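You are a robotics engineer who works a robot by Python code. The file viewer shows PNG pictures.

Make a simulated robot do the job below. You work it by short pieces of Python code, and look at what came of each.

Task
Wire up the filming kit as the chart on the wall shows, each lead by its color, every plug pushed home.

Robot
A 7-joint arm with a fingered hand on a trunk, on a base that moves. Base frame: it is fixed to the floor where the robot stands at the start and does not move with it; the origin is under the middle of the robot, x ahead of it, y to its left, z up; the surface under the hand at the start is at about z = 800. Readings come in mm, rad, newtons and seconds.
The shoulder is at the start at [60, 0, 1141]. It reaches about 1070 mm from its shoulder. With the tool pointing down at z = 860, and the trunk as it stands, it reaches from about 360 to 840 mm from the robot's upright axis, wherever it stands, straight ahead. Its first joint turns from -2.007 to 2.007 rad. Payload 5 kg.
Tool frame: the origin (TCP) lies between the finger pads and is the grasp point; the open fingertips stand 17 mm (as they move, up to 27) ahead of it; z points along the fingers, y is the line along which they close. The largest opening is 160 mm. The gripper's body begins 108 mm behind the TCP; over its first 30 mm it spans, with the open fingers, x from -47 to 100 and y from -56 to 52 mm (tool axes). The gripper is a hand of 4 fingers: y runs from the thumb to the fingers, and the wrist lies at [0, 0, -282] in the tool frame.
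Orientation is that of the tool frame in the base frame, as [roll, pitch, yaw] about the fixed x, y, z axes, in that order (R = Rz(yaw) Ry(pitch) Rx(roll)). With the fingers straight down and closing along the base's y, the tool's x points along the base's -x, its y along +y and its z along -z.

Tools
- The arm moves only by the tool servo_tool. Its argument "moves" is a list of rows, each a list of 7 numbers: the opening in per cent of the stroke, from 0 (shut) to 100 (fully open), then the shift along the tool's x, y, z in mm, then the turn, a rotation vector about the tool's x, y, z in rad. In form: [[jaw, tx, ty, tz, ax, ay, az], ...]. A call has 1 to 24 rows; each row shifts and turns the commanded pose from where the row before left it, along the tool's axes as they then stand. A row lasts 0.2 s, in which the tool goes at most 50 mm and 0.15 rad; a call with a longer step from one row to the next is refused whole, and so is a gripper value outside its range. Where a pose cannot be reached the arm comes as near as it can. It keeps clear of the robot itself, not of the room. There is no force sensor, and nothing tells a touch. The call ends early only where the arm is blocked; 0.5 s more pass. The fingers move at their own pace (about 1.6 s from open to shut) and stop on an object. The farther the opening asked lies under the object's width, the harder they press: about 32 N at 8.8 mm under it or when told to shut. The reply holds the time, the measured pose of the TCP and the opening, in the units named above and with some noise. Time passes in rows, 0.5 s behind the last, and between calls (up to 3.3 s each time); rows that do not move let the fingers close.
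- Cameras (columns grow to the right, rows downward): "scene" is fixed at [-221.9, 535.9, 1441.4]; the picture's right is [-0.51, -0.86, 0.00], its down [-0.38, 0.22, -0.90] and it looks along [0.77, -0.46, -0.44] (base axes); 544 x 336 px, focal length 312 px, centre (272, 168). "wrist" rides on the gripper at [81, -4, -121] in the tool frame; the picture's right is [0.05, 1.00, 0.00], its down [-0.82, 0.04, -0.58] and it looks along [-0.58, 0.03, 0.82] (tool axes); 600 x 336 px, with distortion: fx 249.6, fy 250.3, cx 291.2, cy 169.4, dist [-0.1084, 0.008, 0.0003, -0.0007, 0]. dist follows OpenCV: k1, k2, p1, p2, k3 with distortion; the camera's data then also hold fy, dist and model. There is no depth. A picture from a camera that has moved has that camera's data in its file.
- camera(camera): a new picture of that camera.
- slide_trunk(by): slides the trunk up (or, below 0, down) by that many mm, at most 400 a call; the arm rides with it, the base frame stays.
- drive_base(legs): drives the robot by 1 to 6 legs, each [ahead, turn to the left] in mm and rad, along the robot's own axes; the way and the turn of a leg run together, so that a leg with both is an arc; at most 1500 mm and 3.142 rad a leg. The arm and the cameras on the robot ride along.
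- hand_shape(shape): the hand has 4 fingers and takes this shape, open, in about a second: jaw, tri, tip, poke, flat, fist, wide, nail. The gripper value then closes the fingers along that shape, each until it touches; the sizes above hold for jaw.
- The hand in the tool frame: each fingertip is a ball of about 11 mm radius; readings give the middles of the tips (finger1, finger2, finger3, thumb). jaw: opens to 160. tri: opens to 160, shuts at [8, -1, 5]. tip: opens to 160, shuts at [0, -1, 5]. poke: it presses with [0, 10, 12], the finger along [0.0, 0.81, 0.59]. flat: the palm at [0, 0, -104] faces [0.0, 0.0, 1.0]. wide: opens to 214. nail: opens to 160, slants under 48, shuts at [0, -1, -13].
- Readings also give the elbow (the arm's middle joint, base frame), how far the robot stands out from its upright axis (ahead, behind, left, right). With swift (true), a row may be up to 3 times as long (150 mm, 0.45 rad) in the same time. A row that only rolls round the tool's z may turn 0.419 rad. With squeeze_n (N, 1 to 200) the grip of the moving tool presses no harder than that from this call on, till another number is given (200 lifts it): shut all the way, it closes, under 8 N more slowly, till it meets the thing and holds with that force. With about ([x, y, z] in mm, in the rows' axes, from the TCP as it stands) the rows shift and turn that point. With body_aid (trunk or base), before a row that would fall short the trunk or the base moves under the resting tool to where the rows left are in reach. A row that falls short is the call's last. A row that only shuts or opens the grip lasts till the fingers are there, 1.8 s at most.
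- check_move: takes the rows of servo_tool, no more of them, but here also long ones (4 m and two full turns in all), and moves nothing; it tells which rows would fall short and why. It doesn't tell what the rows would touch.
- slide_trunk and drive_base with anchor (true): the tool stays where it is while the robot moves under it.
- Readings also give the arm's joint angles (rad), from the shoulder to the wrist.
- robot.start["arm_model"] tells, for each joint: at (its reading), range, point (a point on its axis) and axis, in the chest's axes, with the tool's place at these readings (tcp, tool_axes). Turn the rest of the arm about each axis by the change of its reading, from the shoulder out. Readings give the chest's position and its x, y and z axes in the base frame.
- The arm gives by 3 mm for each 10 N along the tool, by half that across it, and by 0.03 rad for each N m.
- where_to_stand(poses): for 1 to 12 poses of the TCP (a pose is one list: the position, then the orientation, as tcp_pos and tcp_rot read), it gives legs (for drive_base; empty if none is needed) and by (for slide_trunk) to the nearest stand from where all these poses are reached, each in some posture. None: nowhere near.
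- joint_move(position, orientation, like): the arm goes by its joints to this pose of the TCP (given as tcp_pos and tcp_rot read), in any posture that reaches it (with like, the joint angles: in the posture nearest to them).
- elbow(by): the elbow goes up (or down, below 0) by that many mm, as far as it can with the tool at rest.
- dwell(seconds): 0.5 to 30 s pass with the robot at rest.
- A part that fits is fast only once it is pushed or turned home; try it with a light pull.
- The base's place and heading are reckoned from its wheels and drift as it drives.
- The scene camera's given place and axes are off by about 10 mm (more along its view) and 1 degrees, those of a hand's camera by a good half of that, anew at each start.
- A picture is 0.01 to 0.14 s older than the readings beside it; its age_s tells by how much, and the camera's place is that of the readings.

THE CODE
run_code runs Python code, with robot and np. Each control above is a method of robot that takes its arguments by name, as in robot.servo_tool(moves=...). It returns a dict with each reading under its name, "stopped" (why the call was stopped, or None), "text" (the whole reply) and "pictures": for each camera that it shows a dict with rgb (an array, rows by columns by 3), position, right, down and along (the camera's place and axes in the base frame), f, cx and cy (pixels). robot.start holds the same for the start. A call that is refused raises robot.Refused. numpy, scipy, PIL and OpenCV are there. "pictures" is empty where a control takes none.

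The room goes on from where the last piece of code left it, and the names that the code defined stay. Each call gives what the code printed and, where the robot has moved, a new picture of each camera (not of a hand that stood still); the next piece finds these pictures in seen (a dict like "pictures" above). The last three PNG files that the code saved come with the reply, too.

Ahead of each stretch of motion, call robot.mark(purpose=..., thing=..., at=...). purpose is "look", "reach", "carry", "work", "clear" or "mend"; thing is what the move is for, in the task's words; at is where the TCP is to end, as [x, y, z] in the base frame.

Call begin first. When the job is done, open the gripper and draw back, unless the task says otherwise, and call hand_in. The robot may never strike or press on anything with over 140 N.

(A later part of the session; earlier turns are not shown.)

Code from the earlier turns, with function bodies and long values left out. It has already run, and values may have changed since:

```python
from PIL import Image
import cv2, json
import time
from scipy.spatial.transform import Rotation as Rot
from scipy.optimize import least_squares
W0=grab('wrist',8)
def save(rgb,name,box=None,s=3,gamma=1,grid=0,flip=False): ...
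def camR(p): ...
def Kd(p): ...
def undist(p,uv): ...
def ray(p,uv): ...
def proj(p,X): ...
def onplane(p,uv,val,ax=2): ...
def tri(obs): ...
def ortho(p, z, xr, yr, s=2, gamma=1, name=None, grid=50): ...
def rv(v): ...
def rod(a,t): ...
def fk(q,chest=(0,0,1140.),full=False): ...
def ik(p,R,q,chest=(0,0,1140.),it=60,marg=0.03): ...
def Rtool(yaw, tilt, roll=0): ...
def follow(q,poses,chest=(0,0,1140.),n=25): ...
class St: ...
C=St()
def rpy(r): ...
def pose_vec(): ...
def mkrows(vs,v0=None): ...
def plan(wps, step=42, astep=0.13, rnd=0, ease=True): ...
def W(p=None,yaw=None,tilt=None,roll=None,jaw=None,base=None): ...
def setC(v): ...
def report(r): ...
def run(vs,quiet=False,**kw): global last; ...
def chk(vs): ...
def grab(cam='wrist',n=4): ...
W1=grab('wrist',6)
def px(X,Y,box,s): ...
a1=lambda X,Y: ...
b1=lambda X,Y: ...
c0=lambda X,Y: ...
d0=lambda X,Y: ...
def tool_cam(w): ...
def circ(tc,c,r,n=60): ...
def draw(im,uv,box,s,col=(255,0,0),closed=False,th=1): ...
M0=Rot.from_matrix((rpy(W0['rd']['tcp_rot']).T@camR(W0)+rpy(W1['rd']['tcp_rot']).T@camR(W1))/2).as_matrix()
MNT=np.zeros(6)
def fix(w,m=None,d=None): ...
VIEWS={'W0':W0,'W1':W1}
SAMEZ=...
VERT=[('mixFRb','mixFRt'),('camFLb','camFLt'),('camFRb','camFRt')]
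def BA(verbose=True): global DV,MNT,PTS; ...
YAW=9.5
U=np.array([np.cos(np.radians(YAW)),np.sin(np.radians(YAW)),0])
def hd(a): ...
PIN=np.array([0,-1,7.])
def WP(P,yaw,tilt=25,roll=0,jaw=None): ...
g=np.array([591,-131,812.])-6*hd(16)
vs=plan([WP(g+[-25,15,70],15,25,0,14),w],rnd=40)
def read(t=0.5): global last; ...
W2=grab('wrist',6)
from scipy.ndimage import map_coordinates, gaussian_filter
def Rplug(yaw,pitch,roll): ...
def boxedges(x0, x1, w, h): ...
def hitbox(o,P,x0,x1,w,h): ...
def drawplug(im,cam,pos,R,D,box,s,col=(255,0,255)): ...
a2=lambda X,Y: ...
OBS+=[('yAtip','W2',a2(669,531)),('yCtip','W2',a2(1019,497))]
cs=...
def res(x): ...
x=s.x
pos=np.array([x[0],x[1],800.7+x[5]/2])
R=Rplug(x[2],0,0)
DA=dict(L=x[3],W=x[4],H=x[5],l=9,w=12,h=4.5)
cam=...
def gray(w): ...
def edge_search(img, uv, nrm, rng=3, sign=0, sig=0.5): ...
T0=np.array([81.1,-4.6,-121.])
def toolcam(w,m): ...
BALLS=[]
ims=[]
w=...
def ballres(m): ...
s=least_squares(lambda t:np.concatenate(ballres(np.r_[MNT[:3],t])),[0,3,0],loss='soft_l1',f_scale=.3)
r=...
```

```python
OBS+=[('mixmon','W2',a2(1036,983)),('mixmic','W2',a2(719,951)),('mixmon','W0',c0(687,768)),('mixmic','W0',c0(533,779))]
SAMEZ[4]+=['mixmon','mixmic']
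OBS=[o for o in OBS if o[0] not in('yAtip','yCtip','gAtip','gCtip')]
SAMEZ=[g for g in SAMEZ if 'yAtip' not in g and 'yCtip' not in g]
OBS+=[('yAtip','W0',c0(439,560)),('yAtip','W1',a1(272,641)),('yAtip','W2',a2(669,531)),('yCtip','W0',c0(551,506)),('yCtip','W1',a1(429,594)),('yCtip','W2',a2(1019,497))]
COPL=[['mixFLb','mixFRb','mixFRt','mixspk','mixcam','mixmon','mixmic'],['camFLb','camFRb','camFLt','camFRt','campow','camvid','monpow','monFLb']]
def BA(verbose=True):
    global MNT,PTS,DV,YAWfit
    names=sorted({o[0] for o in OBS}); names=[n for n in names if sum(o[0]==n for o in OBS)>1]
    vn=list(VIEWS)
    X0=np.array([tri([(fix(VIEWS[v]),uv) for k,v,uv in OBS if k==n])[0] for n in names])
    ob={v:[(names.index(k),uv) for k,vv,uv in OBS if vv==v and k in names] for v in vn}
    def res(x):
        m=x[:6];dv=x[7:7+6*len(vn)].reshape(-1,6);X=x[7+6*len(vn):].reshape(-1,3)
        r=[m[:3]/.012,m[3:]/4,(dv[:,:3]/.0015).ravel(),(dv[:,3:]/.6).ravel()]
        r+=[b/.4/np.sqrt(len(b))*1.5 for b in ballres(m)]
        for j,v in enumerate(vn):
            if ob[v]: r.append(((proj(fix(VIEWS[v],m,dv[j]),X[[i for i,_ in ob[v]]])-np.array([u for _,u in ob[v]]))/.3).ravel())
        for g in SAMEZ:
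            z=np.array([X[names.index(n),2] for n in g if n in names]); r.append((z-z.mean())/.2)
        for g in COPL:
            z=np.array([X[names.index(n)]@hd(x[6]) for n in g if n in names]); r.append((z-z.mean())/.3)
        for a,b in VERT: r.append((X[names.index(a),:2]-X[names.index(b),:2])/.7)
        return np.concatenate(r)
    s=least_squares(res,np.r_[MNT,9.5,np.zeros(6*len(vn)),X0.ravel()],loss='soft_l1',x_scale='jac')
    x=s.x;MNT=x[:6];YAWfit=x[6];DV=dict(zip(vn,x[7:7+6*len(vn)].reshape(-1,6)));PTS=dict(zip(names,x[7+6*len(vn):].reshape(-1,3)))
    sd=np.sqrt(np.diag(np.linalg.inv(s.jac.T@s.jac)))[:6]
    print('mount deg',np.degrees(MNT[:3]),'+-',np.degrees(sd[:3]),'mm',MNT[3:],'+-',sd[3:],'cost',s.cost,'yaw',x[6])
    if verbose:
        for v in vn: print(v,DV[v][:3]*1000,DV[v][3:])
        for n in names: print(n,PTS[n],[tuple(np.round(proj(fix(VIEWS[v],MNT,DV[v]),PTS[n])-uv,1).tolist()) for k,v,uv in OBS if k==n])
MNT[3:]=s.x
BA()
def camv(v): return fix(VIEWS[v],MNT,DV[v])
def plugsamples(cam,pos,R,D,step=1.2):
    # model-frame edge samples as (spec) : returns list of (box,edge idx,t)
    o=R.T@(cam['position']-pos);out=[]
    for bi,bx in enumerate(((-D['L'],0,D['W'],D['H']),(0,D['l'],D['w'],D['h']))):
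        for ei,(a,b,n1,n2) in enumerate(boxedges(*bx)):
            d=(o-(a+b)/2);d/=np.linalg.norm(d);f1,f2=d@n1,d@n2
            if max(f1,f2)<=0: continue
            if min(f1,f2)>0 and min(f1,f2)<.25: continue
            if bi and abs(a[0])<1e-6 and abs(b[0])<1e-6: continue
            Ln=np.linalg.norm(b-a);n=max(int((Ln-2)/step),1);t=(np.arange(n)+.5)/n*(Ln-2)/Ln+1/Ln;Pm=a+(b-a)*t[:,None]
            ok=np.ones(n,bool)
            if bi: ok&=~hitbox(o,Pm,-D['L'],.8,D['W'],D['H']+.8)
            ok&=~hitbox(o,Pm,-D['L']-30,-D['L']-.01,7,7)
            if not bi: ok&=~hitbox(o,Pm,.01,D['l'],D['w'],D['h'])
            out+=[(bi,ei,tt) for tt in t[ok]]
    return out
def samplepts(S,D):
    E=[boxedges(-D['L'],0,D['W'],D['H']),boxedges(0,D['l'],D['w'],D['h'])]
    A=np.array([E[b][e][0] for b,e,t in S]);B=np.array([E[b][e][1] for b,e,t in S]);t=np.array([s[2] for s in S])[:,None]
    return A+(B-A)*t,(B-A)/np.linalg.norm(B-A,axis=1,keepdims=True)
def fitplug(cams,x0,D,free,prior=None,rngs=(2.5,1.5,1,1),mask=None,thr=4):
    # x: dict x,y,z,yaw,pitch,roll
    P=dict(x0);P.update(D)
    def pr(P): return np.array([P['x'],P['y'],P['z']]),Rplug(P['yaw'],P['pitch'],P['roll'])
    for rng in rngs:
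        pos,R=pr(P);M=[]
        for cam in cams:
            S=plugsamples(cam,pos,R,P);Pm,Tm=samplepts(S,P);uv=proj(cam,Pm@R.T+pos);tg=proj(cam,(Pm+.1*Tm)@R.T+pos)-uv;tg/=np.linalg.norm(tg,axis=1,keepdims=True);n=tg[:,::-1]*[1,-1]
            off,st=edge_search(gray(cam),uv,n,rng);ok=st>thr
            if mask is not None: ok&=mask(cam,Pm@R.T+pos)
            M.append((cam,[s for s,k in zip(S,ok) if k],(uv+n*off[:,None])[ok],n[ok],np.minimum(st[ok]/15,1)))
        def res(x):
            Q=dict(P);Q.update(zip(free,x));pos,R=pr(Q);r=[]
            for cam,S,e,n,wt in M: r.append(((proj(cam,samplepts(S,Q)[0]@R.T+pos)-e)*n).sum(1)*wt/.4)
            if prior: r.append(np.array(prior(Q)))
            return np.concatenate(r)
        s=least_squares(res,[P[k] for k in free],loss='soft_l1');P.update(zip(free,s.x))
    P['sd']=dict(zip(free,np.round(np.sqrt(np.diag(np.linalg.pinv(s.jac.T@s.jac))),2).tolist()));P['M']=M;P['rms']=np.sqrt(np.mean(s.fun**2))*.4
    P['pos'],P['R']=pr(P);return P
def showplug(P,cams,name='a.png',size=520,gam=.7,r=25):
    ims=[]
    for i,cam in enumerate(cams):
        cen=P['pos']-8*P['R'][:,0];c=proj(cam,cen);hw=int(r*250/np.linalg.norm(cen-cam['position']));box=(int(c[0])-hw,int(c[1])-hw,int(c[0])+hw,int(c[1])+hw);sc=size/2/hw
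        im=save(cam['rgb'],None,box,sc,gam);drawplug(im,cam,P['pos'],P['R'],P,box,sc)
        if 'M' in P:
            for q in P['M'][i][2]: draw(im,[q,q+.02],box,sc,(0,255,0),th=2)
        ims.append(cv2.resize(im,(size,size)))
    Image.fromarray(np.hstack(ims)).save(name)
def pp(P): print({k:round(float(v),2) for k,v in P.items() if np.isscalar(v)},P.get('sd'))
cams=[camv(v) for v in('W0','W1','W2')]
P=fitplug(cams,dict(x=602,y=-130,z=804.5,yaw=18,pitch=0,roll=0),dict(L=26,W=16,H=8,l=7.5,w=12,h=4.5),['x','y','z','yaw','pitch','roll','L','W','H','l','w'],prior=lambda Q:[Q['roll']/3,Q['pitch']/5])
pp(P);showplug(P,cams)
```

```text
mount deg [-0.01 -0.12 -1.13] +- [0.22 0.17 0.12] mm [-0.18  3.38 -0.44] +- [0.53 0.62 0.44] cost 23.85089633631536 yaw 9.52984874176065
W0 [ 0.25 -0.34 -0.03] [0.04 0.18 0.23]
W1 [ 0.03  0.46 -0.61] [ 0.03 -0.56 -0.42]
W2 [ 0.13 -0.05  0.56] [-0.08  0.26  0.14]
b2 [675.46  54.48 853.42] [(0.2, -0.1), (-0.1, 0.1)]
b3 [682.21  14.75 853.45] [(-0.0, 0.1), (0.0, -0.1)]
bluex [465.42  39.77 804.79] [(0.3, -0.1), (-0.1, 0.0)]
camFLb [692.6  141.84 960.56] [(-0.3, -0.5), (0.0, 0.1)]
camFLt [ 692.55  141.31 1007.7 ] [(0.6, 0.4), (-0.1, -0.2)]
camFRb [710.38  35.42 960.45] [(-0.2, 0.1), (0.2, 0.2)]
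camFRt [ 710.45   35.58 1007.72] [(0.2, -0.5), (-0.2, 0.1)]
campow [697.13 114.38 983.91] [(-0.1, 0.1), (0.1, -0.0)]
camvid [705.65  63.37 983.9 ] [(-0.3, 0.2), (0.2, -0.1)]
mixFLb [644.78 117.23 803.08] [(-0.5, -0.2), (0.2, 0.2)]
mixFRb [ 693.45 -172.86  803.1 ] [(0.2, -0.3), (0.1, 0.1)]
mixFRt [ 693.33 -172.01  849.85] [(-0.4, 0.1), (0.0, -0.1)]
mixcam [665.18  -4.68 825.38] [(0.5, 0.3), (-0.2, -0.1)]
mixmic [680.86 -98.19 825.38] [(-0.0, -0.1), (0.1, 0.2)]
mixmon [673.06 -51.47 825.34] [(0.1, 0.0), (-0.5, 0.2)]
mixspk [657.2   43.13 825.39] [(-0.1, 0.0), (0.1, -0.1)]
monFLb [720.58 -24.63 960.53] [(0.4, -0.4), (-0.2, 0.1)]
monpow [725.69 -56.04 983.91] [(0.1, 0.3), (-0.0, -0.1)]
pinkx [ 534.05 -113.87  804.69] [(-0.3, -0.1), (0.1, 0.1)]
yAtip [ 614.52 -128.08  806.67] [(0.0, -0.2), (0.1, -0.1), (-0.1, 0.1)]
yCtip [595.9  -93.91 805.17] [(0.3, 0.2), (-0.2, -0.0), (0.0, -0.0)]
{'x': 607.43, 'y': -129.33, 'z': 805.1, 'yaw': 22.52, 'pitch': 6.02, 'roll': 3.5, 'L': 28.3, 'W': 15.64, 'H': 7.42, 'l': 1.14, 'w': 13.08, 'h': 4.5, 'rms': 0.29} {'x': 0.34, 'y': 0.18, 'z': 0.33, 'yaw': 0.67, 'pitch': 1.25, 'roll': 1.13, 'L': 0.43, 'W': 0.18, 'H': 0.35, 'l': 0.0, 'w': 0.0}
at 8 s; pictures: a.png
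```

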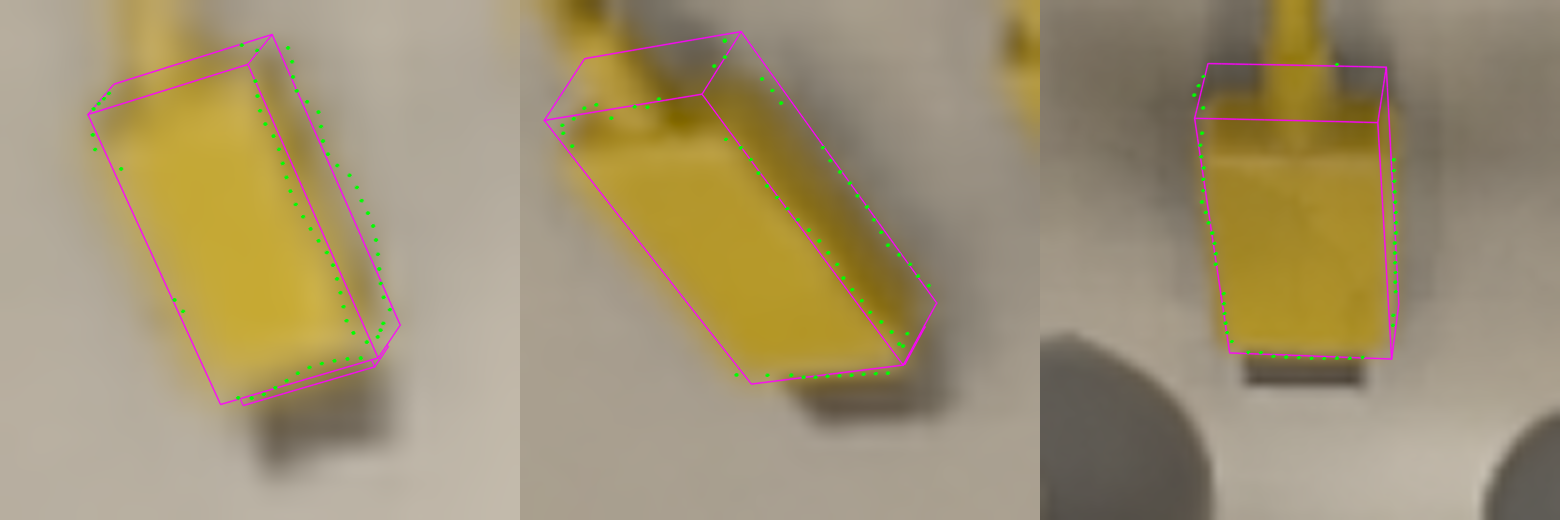

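```python
from scipy.special import ndtr
from scipy.spatial import ConvexHull
YCC=np.array([[.299,.587,.114],[-.169,-.331,.5],[.5,-.419,-.081]],np.float32)
def sdist(poly,G):
    h=poly[ConvexHull(poly,qhull_options='QJ').vertices]; e=np.roll(h,-1,0)-h;L=np.linalg.norm(e,axis=1);k=L>1e-3;n=np.c_[e[:,1],-e[:,0]][k]/L[k,None];h=h[k]
    return -((G@n.T)-(h*n).sum(1)).max(1)   # positive inside
def ring(x,r,n=20):
    t=np.arange(n)*2*np.pi/n;return np.c_[np.full(n,x),r*np.cos(t),r*np.sin(t)]
def rect(x,w,h): return np.array([[x,-w/2,-h/2],[x,w/2,-h/2],[x,w/2,h/2],[x,-w/2,h/2]])
def layers(Q,o):
    # list of (points, kind) back to front ; o: camera in plug frame
    L,Wd,H,l,w,h=[Q[k] for k in 'L W H l w h'.split()]
    if Q.get('round'):
        nose=[(np.r_[ring(0,w/2),ring(l,w/2)],'c')];body=[(np.r_[ring(-L,Wd/2),ring(0,Wd/2)],'c')]
        if o[0]<-L: body.append((ring(-L,Wd/2),'f'))
    else:
        nose=[(np.r_[rect(0,w,h),rect(l,w,h)],'f')];body=[(np.r_[rect(-L,Wd,H),rect(0,Wd,H)],'f')]
        top=np.r_[rect(-L,Wd,H)[2:],rect(0,Wd,H)[2:]]
        if o[0]<-L-20: body.append((rect(-L,Wd,H),'f'))
        body.append((top,'g'))
    rel=[(np.r_[ring(-L,Q.get('rr',2.9),12),ring(-L-9,2.2,12)],'c')]
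    return nose+body+rel if o[0]<0 else rel+body+nose
def pr(P): return np.array([P['x'],P['y'],P['z']]),Rplug(P['yaw'],P['pitch'],P['roll'])
def fingermask(cam,G,tips=None,marg=2):
    rd=cam['rd'];Rt=camR(cam)@(M0@rv(MNT[:3])).T; pt=cam['position']-Rt@(T0+M0@MNT[3:])
    ok=np.ones(len(G),bool);tips=np.array(rd['fingertips'] if tips is None else tips,float)
    for i,r,dn in((1,11,(0,18,-22)),(3,13,(0,-14,-24))):
        c=tips[i]*[0,1,1];poly=np.r_[circ(cam,pt+Rt@c,r,24),circ(cam,pt+Rt@(c+dn),r+2,24)];ok&=sdist(poly,G)<-marg
    return ok
def fitplug(cams,x0,free,prior=None,band=4,fm=True,sched=(1.6,.8,0,0),extra=None):
    P={k:v for k,v in x0.items() if np.isscalar(v)}
    for sb in sched:
        pos,R=pr(P);DAT=[]
        for cam in cams:
            o=R.T@(cam['position']-pos);Ls=layers(P,o);uvs=[proj(cam,p@R.T+pos) for p,k in Ls];al=np.vstack(uvs)
            bd=band+2*sb;lo=np.maximum(np.floor(al.min(0)-bd),0).astype(int);hi=np.minimum(np.ceil(al.max(0)+bd),[599,335]).astype(int)
            G=np.stack(np.meshgrid(np.arange(lo[0],hi[0]+1),np.arange(lo[1],hi[1]+1)),-1).reshape(-1,2)
            sd=np.max([sdist(u,G) for u in uvs],0);ok=sd>-bd
            ok&=sdist(proj(cam,np.r_[ring(-P['L']-7,3.6,8),ring(-P['L']-25,6,8)]@R.T+pos),G)<0
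            if fm: ok&=fingermask(cam,G,marg=1.5+sb*1.5)
            if extra is not None: ok&=extra(cam,G)
            G=G[ok];img=cam['rgb']@YCC.T
            if sb: img=gaussian_filter(img,(sb,sb,0))
            Y=img[G[:,1],G[:,0]].astype(float);G=G.astype(float)
            gs=7;cx=np.stack(np.meshgrid(np.arange(lo[0],hi[0]+gs,gs),np.arange(lo[1],hi[1]+gs,gs)),-1).reshape(-1,2)
            B=np.exp(-((G[:,None]-cx[None])**2).sum(-1)/(2*(gs*.75)**2));B/=B.sum(1,keepdims=True);B=B[:,B.max(0)>.03];B=np.c_[np.ones(len(G))*30,B]
            ax=proj(cam,pos+R[:,0])-proj(cam,pos);ax/=np.linalg.norm(ax);sc=250/np.linalg.norm(o);c0_=proj(cam,pos)
            DAT.append((cam,o,G,Y,B,ax,sc,c0_,np.ones((len(G),2))))
        def model(Q,d,ret=False):
            cam,o,G,Y,B,ax,sc,c0_,wt=d;pos,R=pr(Q);Ls=layers(Q,o);SD=[sdist(proj(cam,p@R.T+pos),G) for p,k in Ls]
            c1=proj(cam,pos);a_=c1-proj(cam,pos-10*R[:,0]);a_/=np.linalg.norm(a_)
            s=((G-c1)@[a_[1],-a_[0]])/(5*sc);t=((G-c1)@a_)/(15*sc);out=[]
            for j,(sig,ch) in enumerate(((.5,[0]),(1.1,[1,2]))):
                sg=np.hypot(sig,sb);rem=np.ones(len(G));cols=[]
                for sd,(p,k) in list(zip(SD,Ls))[::-1]:
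                    a=ndtr(sd/sg);v=a*rem;rem=rem*(1-a);cols.append(v*30)
                    if k=='g': cols+=[v*t,v*s]
                    if k=='c': cols+=[v*s*2,v*s*s*2]
                A=np.c_[np.array(cols).T,B*rem[:,None]]*wt[:,j:j+1];y=Y[:,ch]*wt[:,j:j+1]
                cf=np.linalg.solve(A.T@A+.02*np.eye(A.shape[1]),A.T@y);out.append((A@cf-y)/[5,3][j])
            return out
        def res(x):
            Q=dict(P);Q.update(zip(free,x));r=[o.ravel() for d in DAT for o in model(Q,d)]
            r=np.concatenate(r)/2.5
            return np.r_[r,prior(Q)] if prior else r
        if sb==0:
            for d in DAT:
                o=model(P,d);d[8][:,0]=(1+(o[0][:,0]/2)**2)**-.35;d[8][:,1]=(1+(o[1]**2).sum(1)/4)**-.35
        x00=np.array([P[k] for k in free],float)
        s=least_squares(lambda dx:res(x00+dx-1),np.ones(len(free)),diff_step=.02,max_nfev=8,xtol=1e-3,ftol=1e-4);P.update(zip(free,x00+s.x-1))
    P['sd']=dict(zip(free,np.round(np.sqrt(np.diag(np.linalg.pinv(s.jac.T@s.jac))),2).tolist()));P['rms']=np.sqrt(np.mean(s.fun**2))*2.5
    P['pos'],P['R']=pr(P);return P
def drawplug(im,cam,pos,R,D,box,s,col=(255,0,255)):
    o=R.T@(cam['position']-pos)
    for p,k in layers(D,o):
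        u=proj(cam,p@R.T+pos);draw(im,u[ConvexHull(u,qhull_options='QJ').vertices],box,s,col,True)
t=time.time()
P=fitplug(cams,dict(x=606,y=-130,z=806.5,yaw=18,pitch=0,roll=0,L=26,W=16,H=8,l=8,w=12,h=4.5),['x','y','z','yaw','pitch','roll','L','W','H','l','w'],prior=lambda Q:[Q['roll']/3,Q['pitch']/5])
print(time.time()-t);pp(P);showplug(P,cams);YA=P
P=fitplug(cams,dict(x=590,y=-96,z=806,yaw=18,pitch=0,roll=0,L=23,W=12,H=7,l=6,w=8.3,h=2.6),['x','y','z','yaw','pitch','roll','L','W','H','l','w'],prior=lambda Q:[Q['roll']/3,Q['pitch']/5])
pp(P);showplug(P,cams,'b.png');YC=P
```

```text
7.043254613876343
{'x': 608.2, 'y': -130.07, 'z': 804.87, 'yaw': 19.12, 'pitch': 0.44, 'roll': -0.11, 'L': 26.55, 'W': 15.24, 'H': 5.36, 'l': 6.48, 'w': 11.77, 'h': 4.5, 'rms': 0.52} {'x': 0.15, 'y': 0.06, 'z': 0.13, 'yaw': 0.23, 'pitch': 0.45, 'roll': 0.48, 'L': 0.22, 'W': 0.13, 'H': 0.16, 'l': 0.16, 'w': 0.16}
{'x': 590.53, 'y': -95.49, 'z': 804.66, 'yaw': 18.83, 'pitch': -1.54, 'roll': 0.17, 'L': 23.8, 'W': 11.08, 'H': 4.29, 'l': 5.19, 'w': 6.74, 'h': 2.6, 'rms': 0.54} {'x': 0.15, 'y': 0.08, 'z': 0.15, 'yaw': 0.25, 'pitch': 0.5, 'roll': 0.74, 'L': 0.23, 'W': 0.12, 'H': 0.24, 'l': 0.21, 'w': 0.2}
at 8 s; pictures: a.png, b.png
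```

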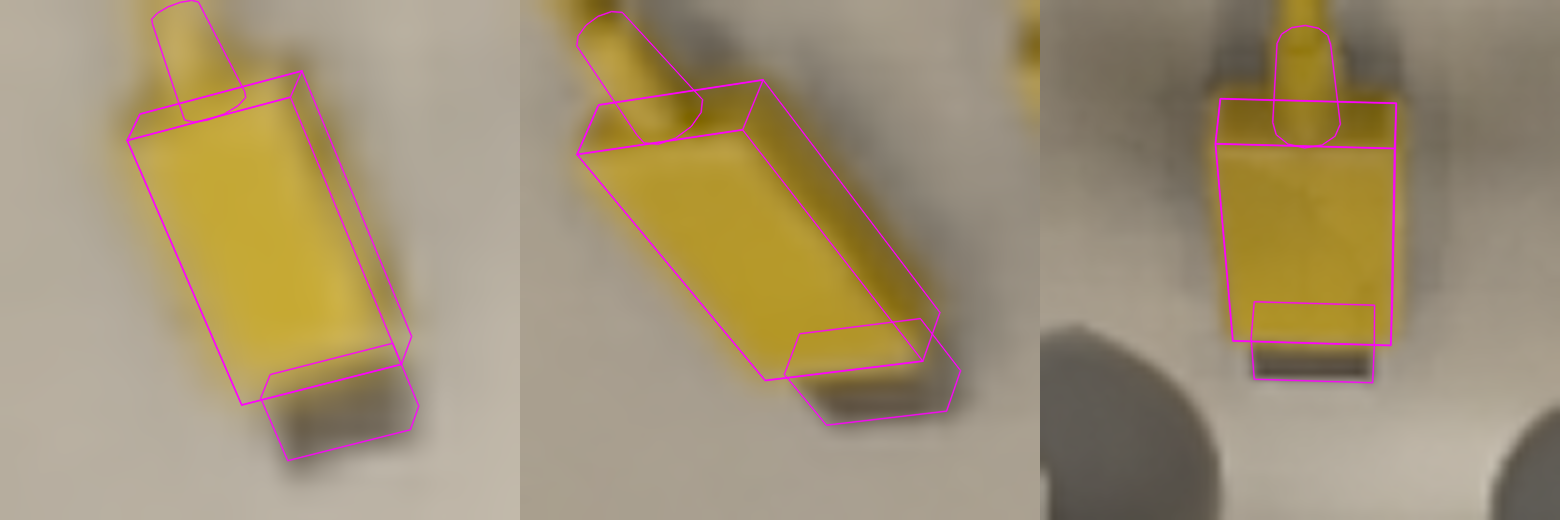

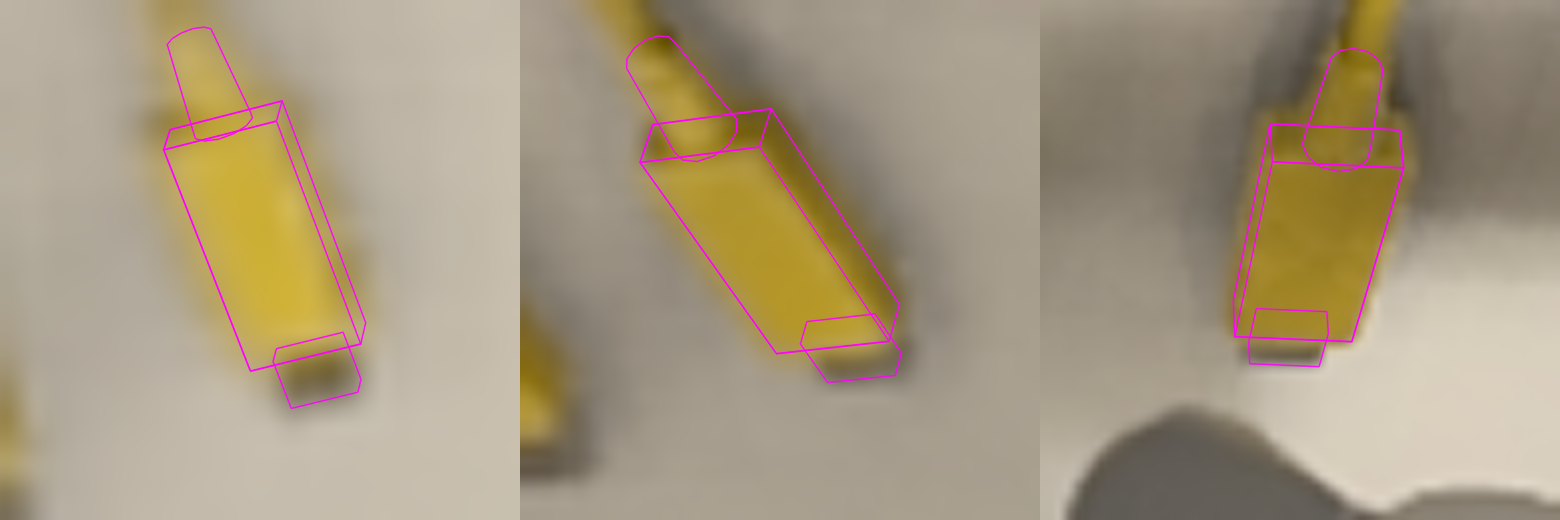

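```python
def actual(w):
    R=camR(w)@M0.T; return w['position']-R@T0,R
def offs(w):
    p,R=actual(w);v=w['cmd'];return p-v[:3],Rot.from_matrix(R@Rtool(*v[3:6]).T).as_rotvec()*1000
print(offs(W0|{'cmd':np.array([436.3,-31.9,1144.1,0,0,0,100])}),offs(W1),offs(W2))
ZT=801.0
def grasp_pose(xy,yaw,tilt=25,press=1.,off=np.zeros(3),jaw=None,roll=0):
    R=Rtool(yaw,tilt,roll); c=np.array([xy[0],xy[1],ZT+11-press])
    return W(c-R@[0,-1.15,6]-off,yaw,tilt,roll,jaw)
g=YA['pos']-19.5*YA['R'][:,0]
w=grasp_pose(g,19.1,off=offs(W2)[0]);print(w)
robot.mark(purpose='reach',thing='yellow lead, wide plug',at=list(w[:3].round()))
vs=plan([W(w[:3]+[0,0,14],base=w)],step=20,ease=False)+[W(w[:3]+[0,0,4],base=w),w]
r=run(vs);print(r['fingertips'])
W3=grab('wrist',3);print(offs(W3))
r=run([W(jaw=0)],squeeze_n=20);print(r['fingertips'])
W4=grab('wrist',4);print(offs(W4))
Image.fromarray(np.hstack([save(x['rgb'],None,(225,100,345,200),7,.7) for x in(W3,W4)])).save('a.png')
```

```text
(array([-0.26, -0.09,  0.43]), array([ 0.75, -0.31,  0.28])) (array([-2.24,  2.03,  1.52]), array([-0.81, -0.09, -2.66])) (array([-1.09,  0.46,  1.1 ]), array([ 0.47, -2.69, -2.23]))
[ 588.09 -136.67  815.34   19.1    25.      0.     14.  ]
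t 9.2 tcp [588.3, -137.2, 818.2] err [ 0.21 -0.53  2.86] roterr(mrad) [-8. -8.  3.] w 22.7 stop None
[[29.7, 124.3, -15.2], [0.5, 22.2, 6.6], [-30.0, 124.7, -14.3], [-0.3, -24.3, 3.5]]
(array([ 0.79, -0.25,  4.57]), array([-7.51, -6.33,  3.63]))
t 9.9 tcp [589.5, -138.8, 820.3] err [ 1.41 -2.13  4.96] roterr(mrad) [-12.  -7.   0.] w 11.9 stop None
[[29.7, 124.3, -15.2], [0.6, 14.5, 6.5], [-30.0, 124.7, -14.3], [-0.3, -21.2, 4.1]]
(array([ 0.23, -2.17,  7.62]), array([-10.87,  -9.81,   2.09]))
at 10 s; pictures: scene, wrist, a.png
```

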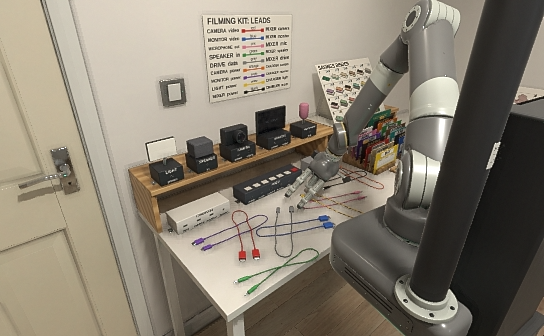

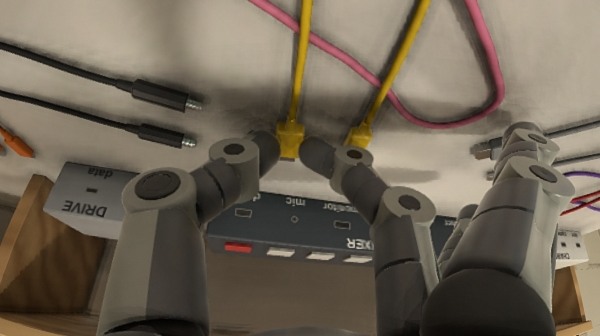

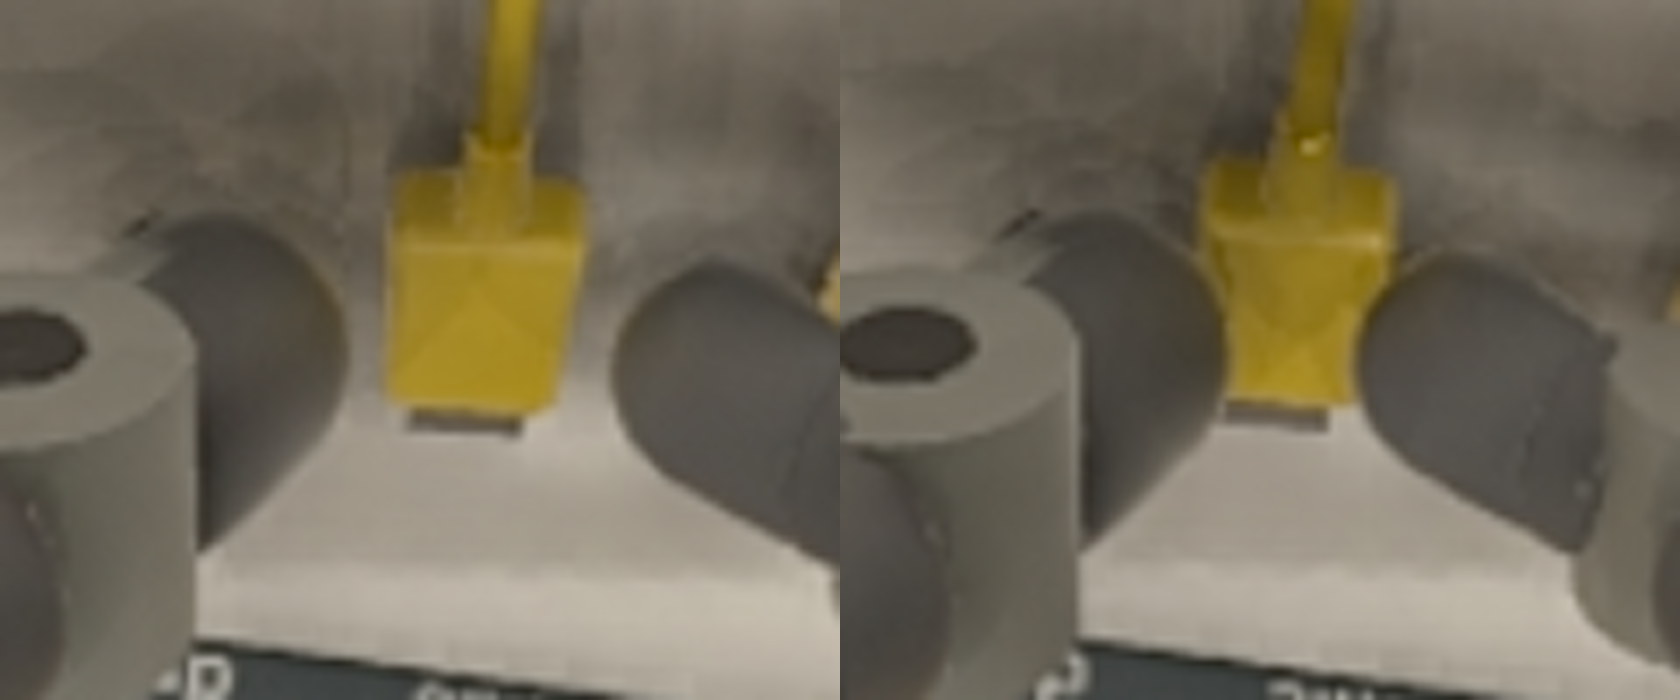

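```python
robot.mark(purpose='carry',thing='yellow lead, wide plug',at=list((C.p+[0,0,28]).round()))
r=run([W(C.p+[0,0,d]) for d in(4,9,17,28)]);print(r['fingertips'])
W5=grab('wrist',4);print(offs(W5))
Image.fromarray(np.hstack([save(x['rgb'],None,(225,80,345,200),7,.7) for x in(W4,W5)])).save('a.png')
```

```text
t 11.5 tcp [588.1, -137.6, 844.4] err [ 0.01 -0.93  1.06] roterr(mrad) [-1.  0. -0.] w 0.0 stop None
[[29.6, 124.3, -14.2], [0.0, 8.0, 6.2], [-29.7, 124.1, -13.7], [0.6, -12.0, 4.3]]
(array([-1.25, -1.05,  2.04]), array([-0.47,  0.97, -1.  ]))
at 12 s; pictures: scene, wrist, a.png
```

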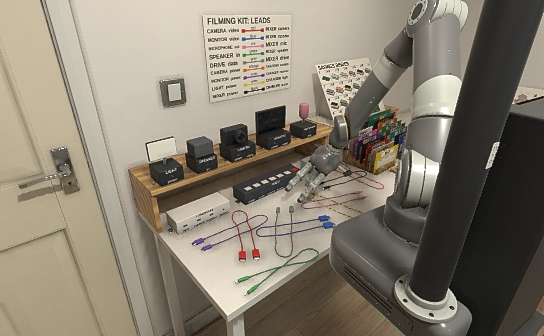

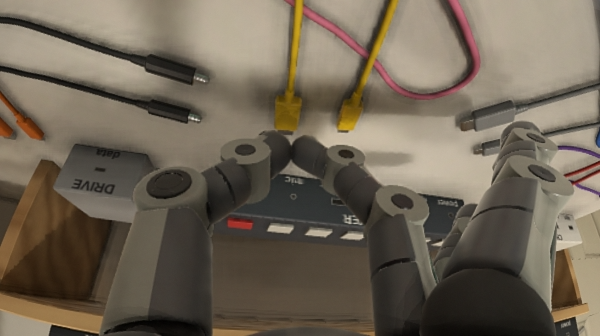

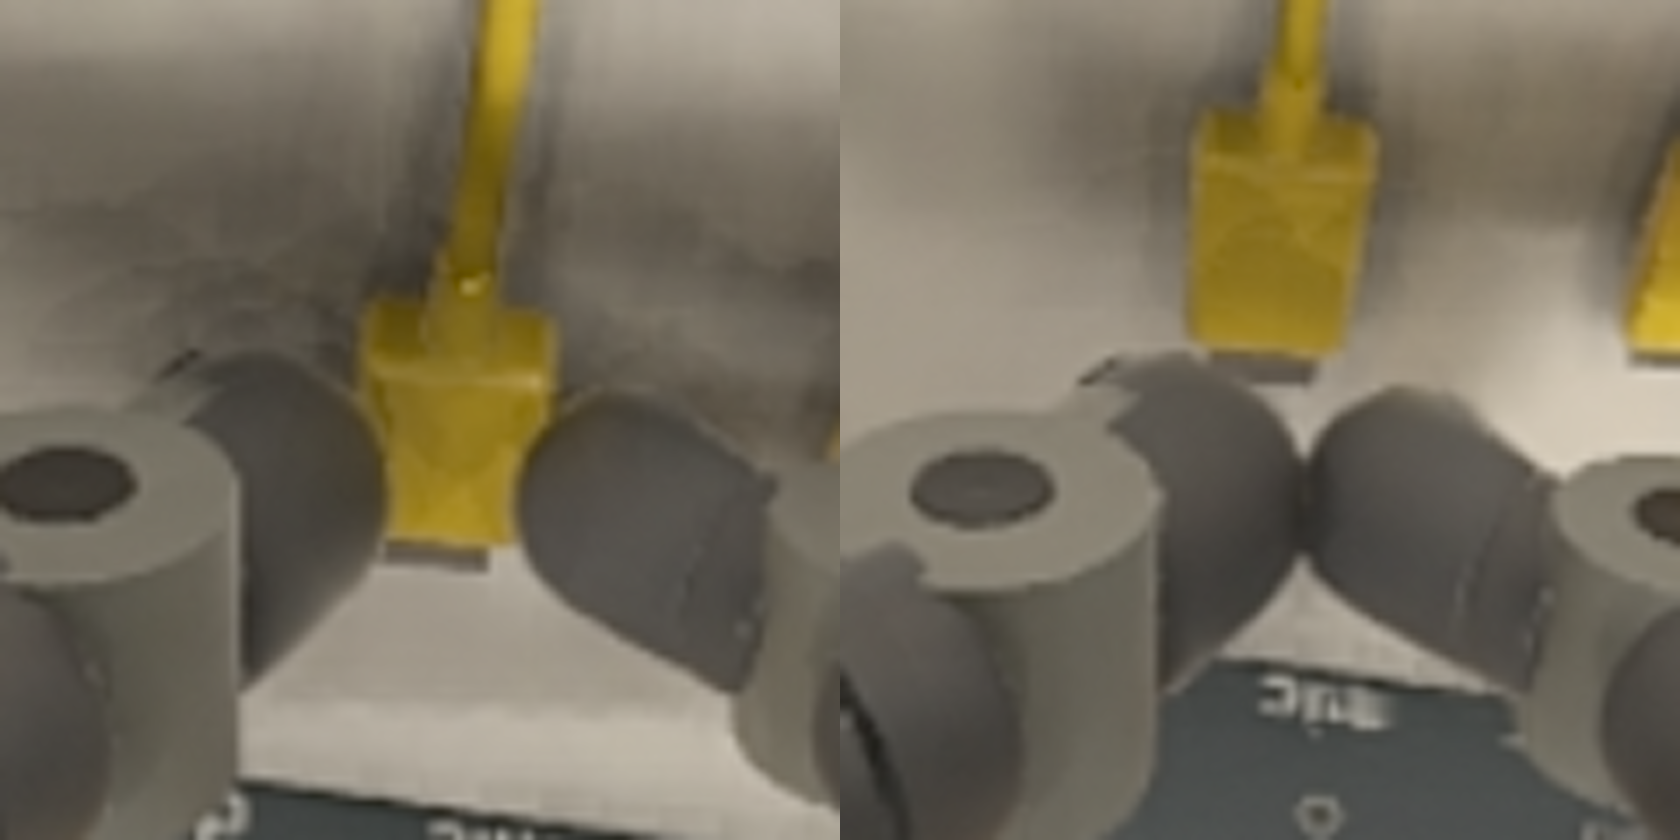

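```python
tc=toolcam(W1,MNT);box=(200,130,380,210);im=save(W1['rgb'],None,box,9,.6)
for c,r in(((0,24.3,-14.2),11),((0,-28.3,-14.5),13)): draw(im,circ(tc,np.array(c),r),box,9)
for z in(-3,0,3):
    draw(im,proj(tc,np.array([[0,y,z] for y in(-45,0,45)])),box,9,(0,255,0))
for y in(-20,-15,10,15,20):
    draw(im,proj(tc,np.array([[0,y,z] for z in(-3,3)])),box,9,(0,255,0))
tc=toolcam(W5,MNT);box=(200,115,380,195);im2=save(W5['rgb'],None,box,9,.6)
for c,r in(((0,8,6.2),11),((0,-12,4.3),13)): draw(im2,circ(tc,np.array(c),r),box,9)
Image.fromarray(np.vstack([im,im2])).save('a.png')
cams=[fix(W2),fix(W3),fix(W5)]
P=fitplug([camv('W1'),camv('W2'),fix(W3)],YA,['x','y','z','yaw','pitch','roll','L','W','H','l','w'],prior=lambda Q:[Q['roll']/3,Q['pitch']/5],sched=(.8,0,0));pp(P)
P=fitplug([fix(W5)],YA,['x','y','yaw']);pp(P);YA2=P
```

```text
{'x': 609.82, 'y': -129.94, 'z': 803.88, 'yaw': 18.65, 'pitch': -0.87, 'roll': -1.12, 'L': 27.96, 'W': 14.87, 'H': 4.77, 'l': 5.86, 'w': 11.63, 'h': 4.5, 'rms': 0.54} {'x': 0.16, 'y': 0.06, 'z': 0.12, 'yaw': 0.16, 'pitch': 0.37, 'roll': 0.36, 'L': 0.24, 'W': 0.11, 'H': 0.13, 'l': 0.15, 'w': 0.12}
{'x': 607.03, 'y': -128.07, 'z': 804.87, 'yaw': 30.32, 'pitch': 0.44, 'roll': -0.11, 'L': 26.55, 'W': 15.24, 'H': 5.36, 'l': 6.48, 'w': 11.77, 'h': 4.5, 'rms': 1.02} {'x': 0.11, 'y': 0.11, 'yaw': 0.33}
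at 12 s; pictures: a.png
```

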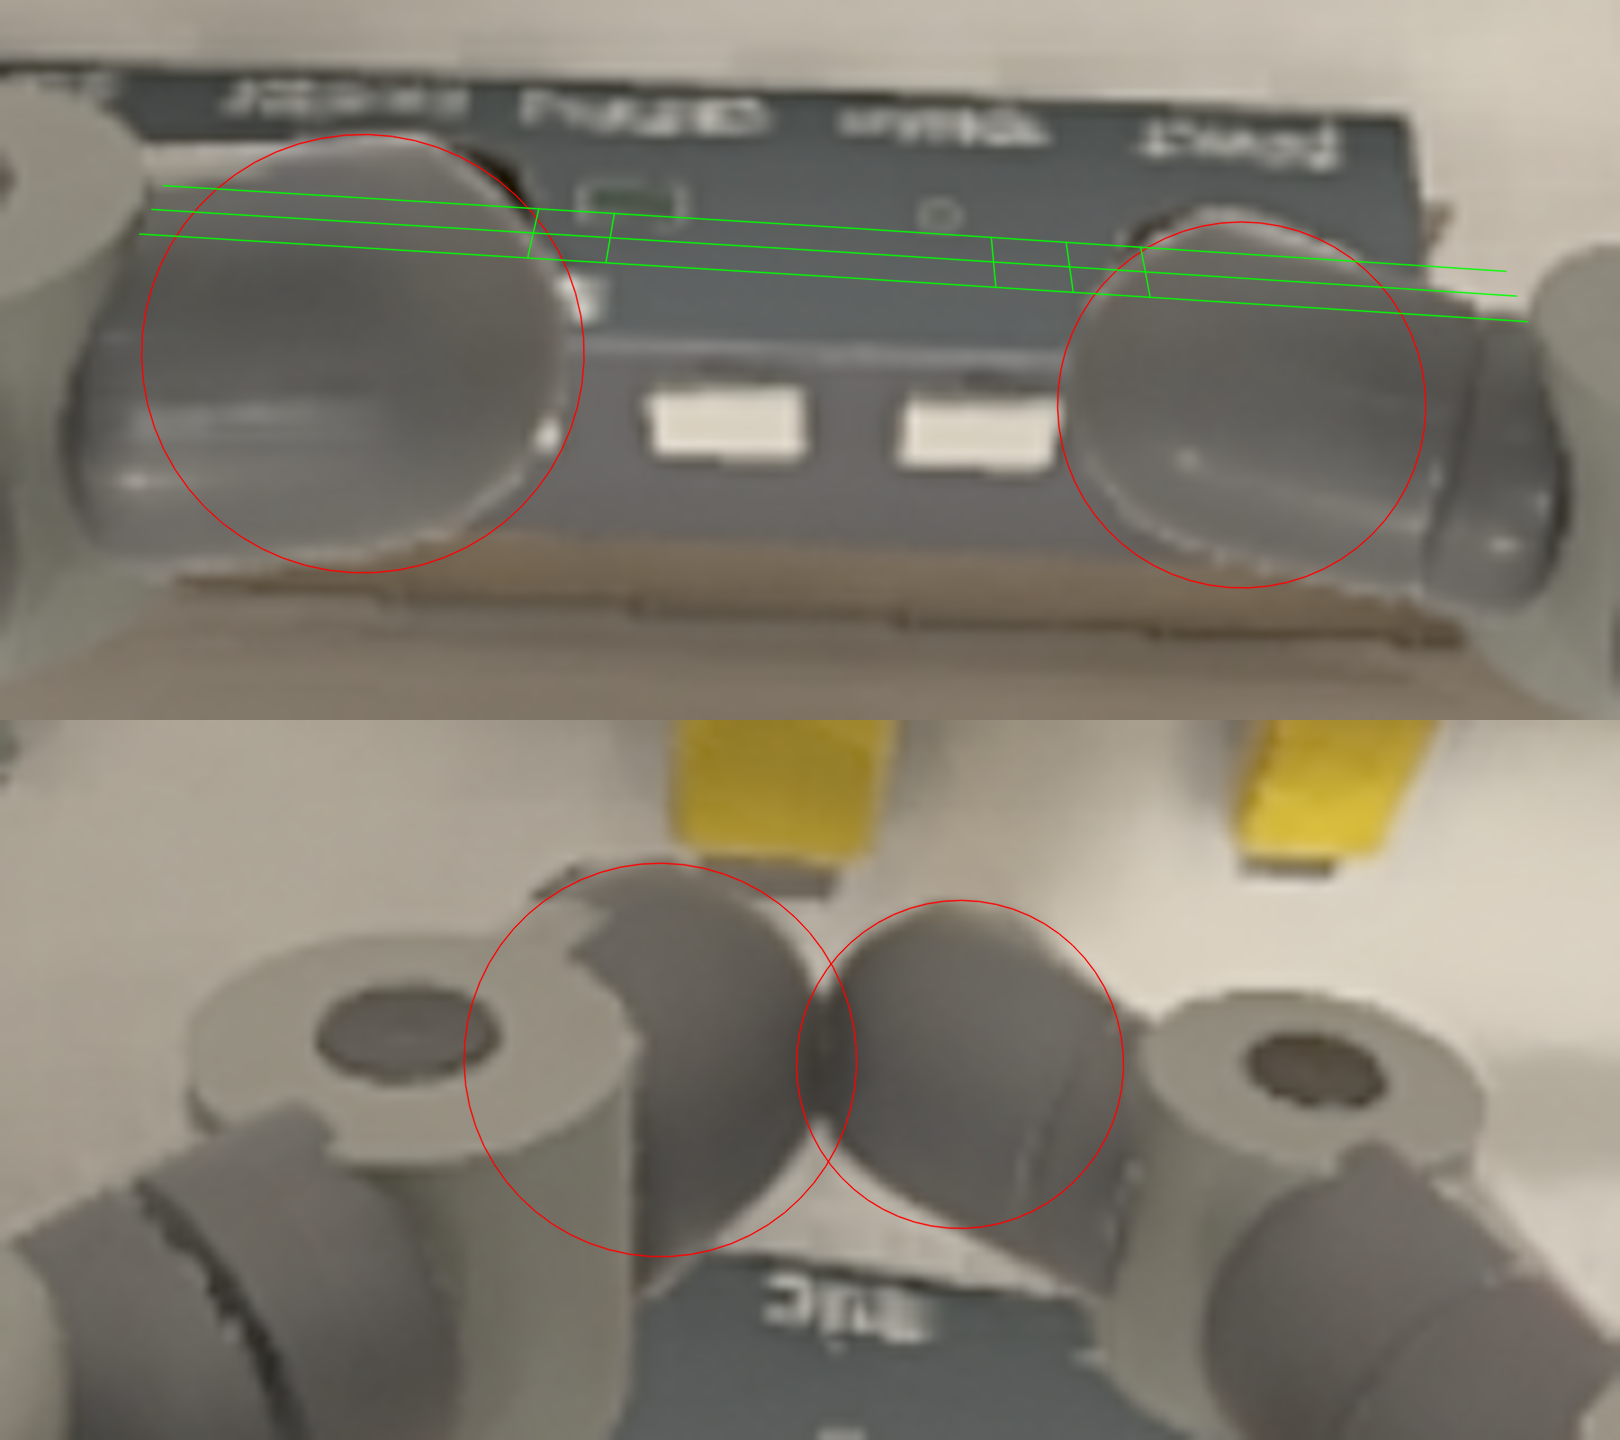

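```python
P=fitplug([fix(W5)],dict(YA,x=608,y=-131,z=805.5,yaw=19),['x','y','yaw','L'],fm=False,extra=lambda c,G:G[:,1]<132,sched=(.8,0,0));pp(P);YA2=P
showplug(P,[fix(W5)],'b.png',400)
ZT=803.
g=P['pos']-19*P['R'][:,0]
w=W([g[0],g[1]+1.0,ZT+24],P['yaw'],0,1.5,16.5);print(w)
vs=plan([W(C.p*.5+w[:3]*.5+[0,0,10],(P['yaw']+19)/2,12,1,16.5),w],rnd=20,step=20,astep=.09)
chk(vs)
robot.mark(purpose='mend',thing='yellow lead, wide plug',at=list(w[:3].round()))
r=robot.hand_shape(shape='nail')
r=run(vs+[w]*2,squeeze_n=200);print(r['fingertips'],r['joint angles'])
W6=grab('wrist',4);print(offs(W6))
save(W6['rgb'],'a.png',(200,110,380,220),8,.6);
```

```text
{'x': 606.44, 'y': -131.03, 'z': 805.5, 'yaw': 27.42, 'pitch': 0.44, 'roll': -0.11, 'L': 22.62, 'W': 15.24, 'H': 5.36, 'l': 6.48, 'w': 11.77, 'h': 4.5, 'rms': 0.98} {'x': 0.21, 'y': 0.15, 'yaw': 0.44, 'L': 0.25}
[ 589.57 -138.78  827.     27.42    0.      1.5    16.5 ]
every row is in reach
fingertips at the last pose, as now bent (base frame): [[506.0, -43.0, 845.0], [586.0, -132.0, 822.0], [559.0, -15.0, 845.0], [596.0, -150.0, 824.0]]
t 14.7 tcp [589.7, -137.6, 827.5] err [0.13 1.18 0.5 ] roterr(mrad) [-1. -1. -2.] w 40.1 stop None
[[29.7, 121.3, -11.7], [0.4, 23.9, -11.9], [-30.4, 124.9, -15.3], [-0.5, -33.7, -14.2]] [0.461, 0.745, 0.251, 1.778, -0.447, 0.771, -2.325]
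(array([1.26, 0.29, 1.86]), array([-2.04, -2.66,  0.09]))
at 15 s; pictures: scene, wrist, b.png, a.png
```

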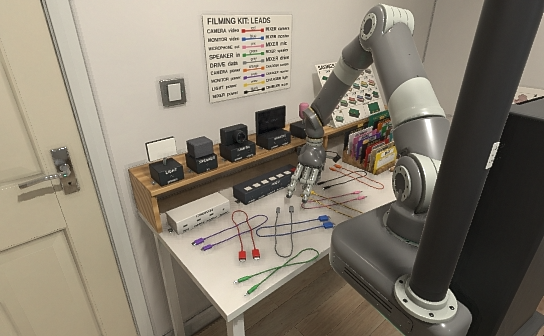

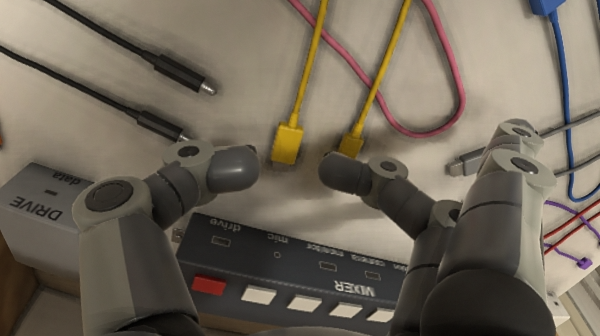

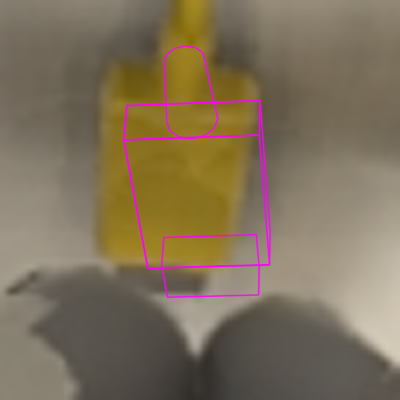

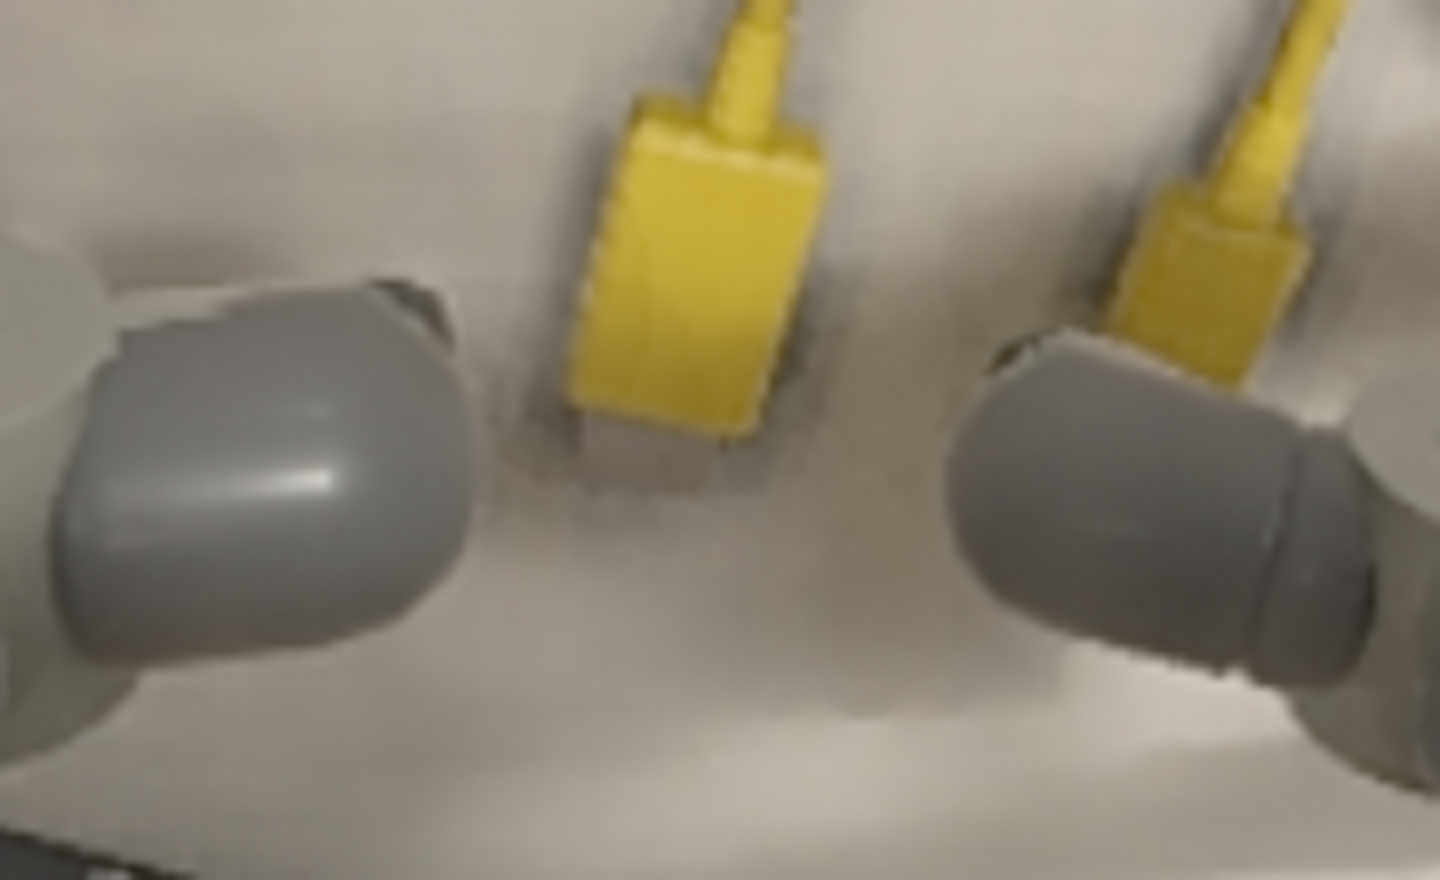

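```python
r=read();report(r);print(r['fingertips'])
W6=grab('wrist',4);print(offs(W6))
def fit_multi(cams,x0,free,dxy=(0,),**kw):
    return fitplug(cams,x0,free,sched=(3,2,1,0,0),**kw)
cam=fix(W6)
ortho(cam,808,(560,630),(-175,-80),9,name='b.png',grid=10)
tc=toolcam(W6,MNT);box=(200,110,380,210);im=save(W6['rgb'],None,box,8,.6)
for c,rr in((r['fingertips'][1],11),(r['fingertips'][3],13)): draw(im,circ(tc,np.array(c)*[0,1,1],rr),box,8)
Image.fromarray(im).save('a.png')
```

```text
t 15.4 tcp [589.7, -137.6, 827.6] err [0.13 1.18 0.6 ] roterr(mrad) [-0. -3. -2.] w 26.6 stop None
[[30.1, 122.9, -13.4], [0.1, 21.9, -11.7], [-30.3, 124.3, -13.9], [0.8, -27.9, -13.9]]
(array([1.26, 0.3 , 1.76]), array([-1.88, -2.64, -0.04]))
at 15 s; pictures: scene, wrist, b.png, a.png
```

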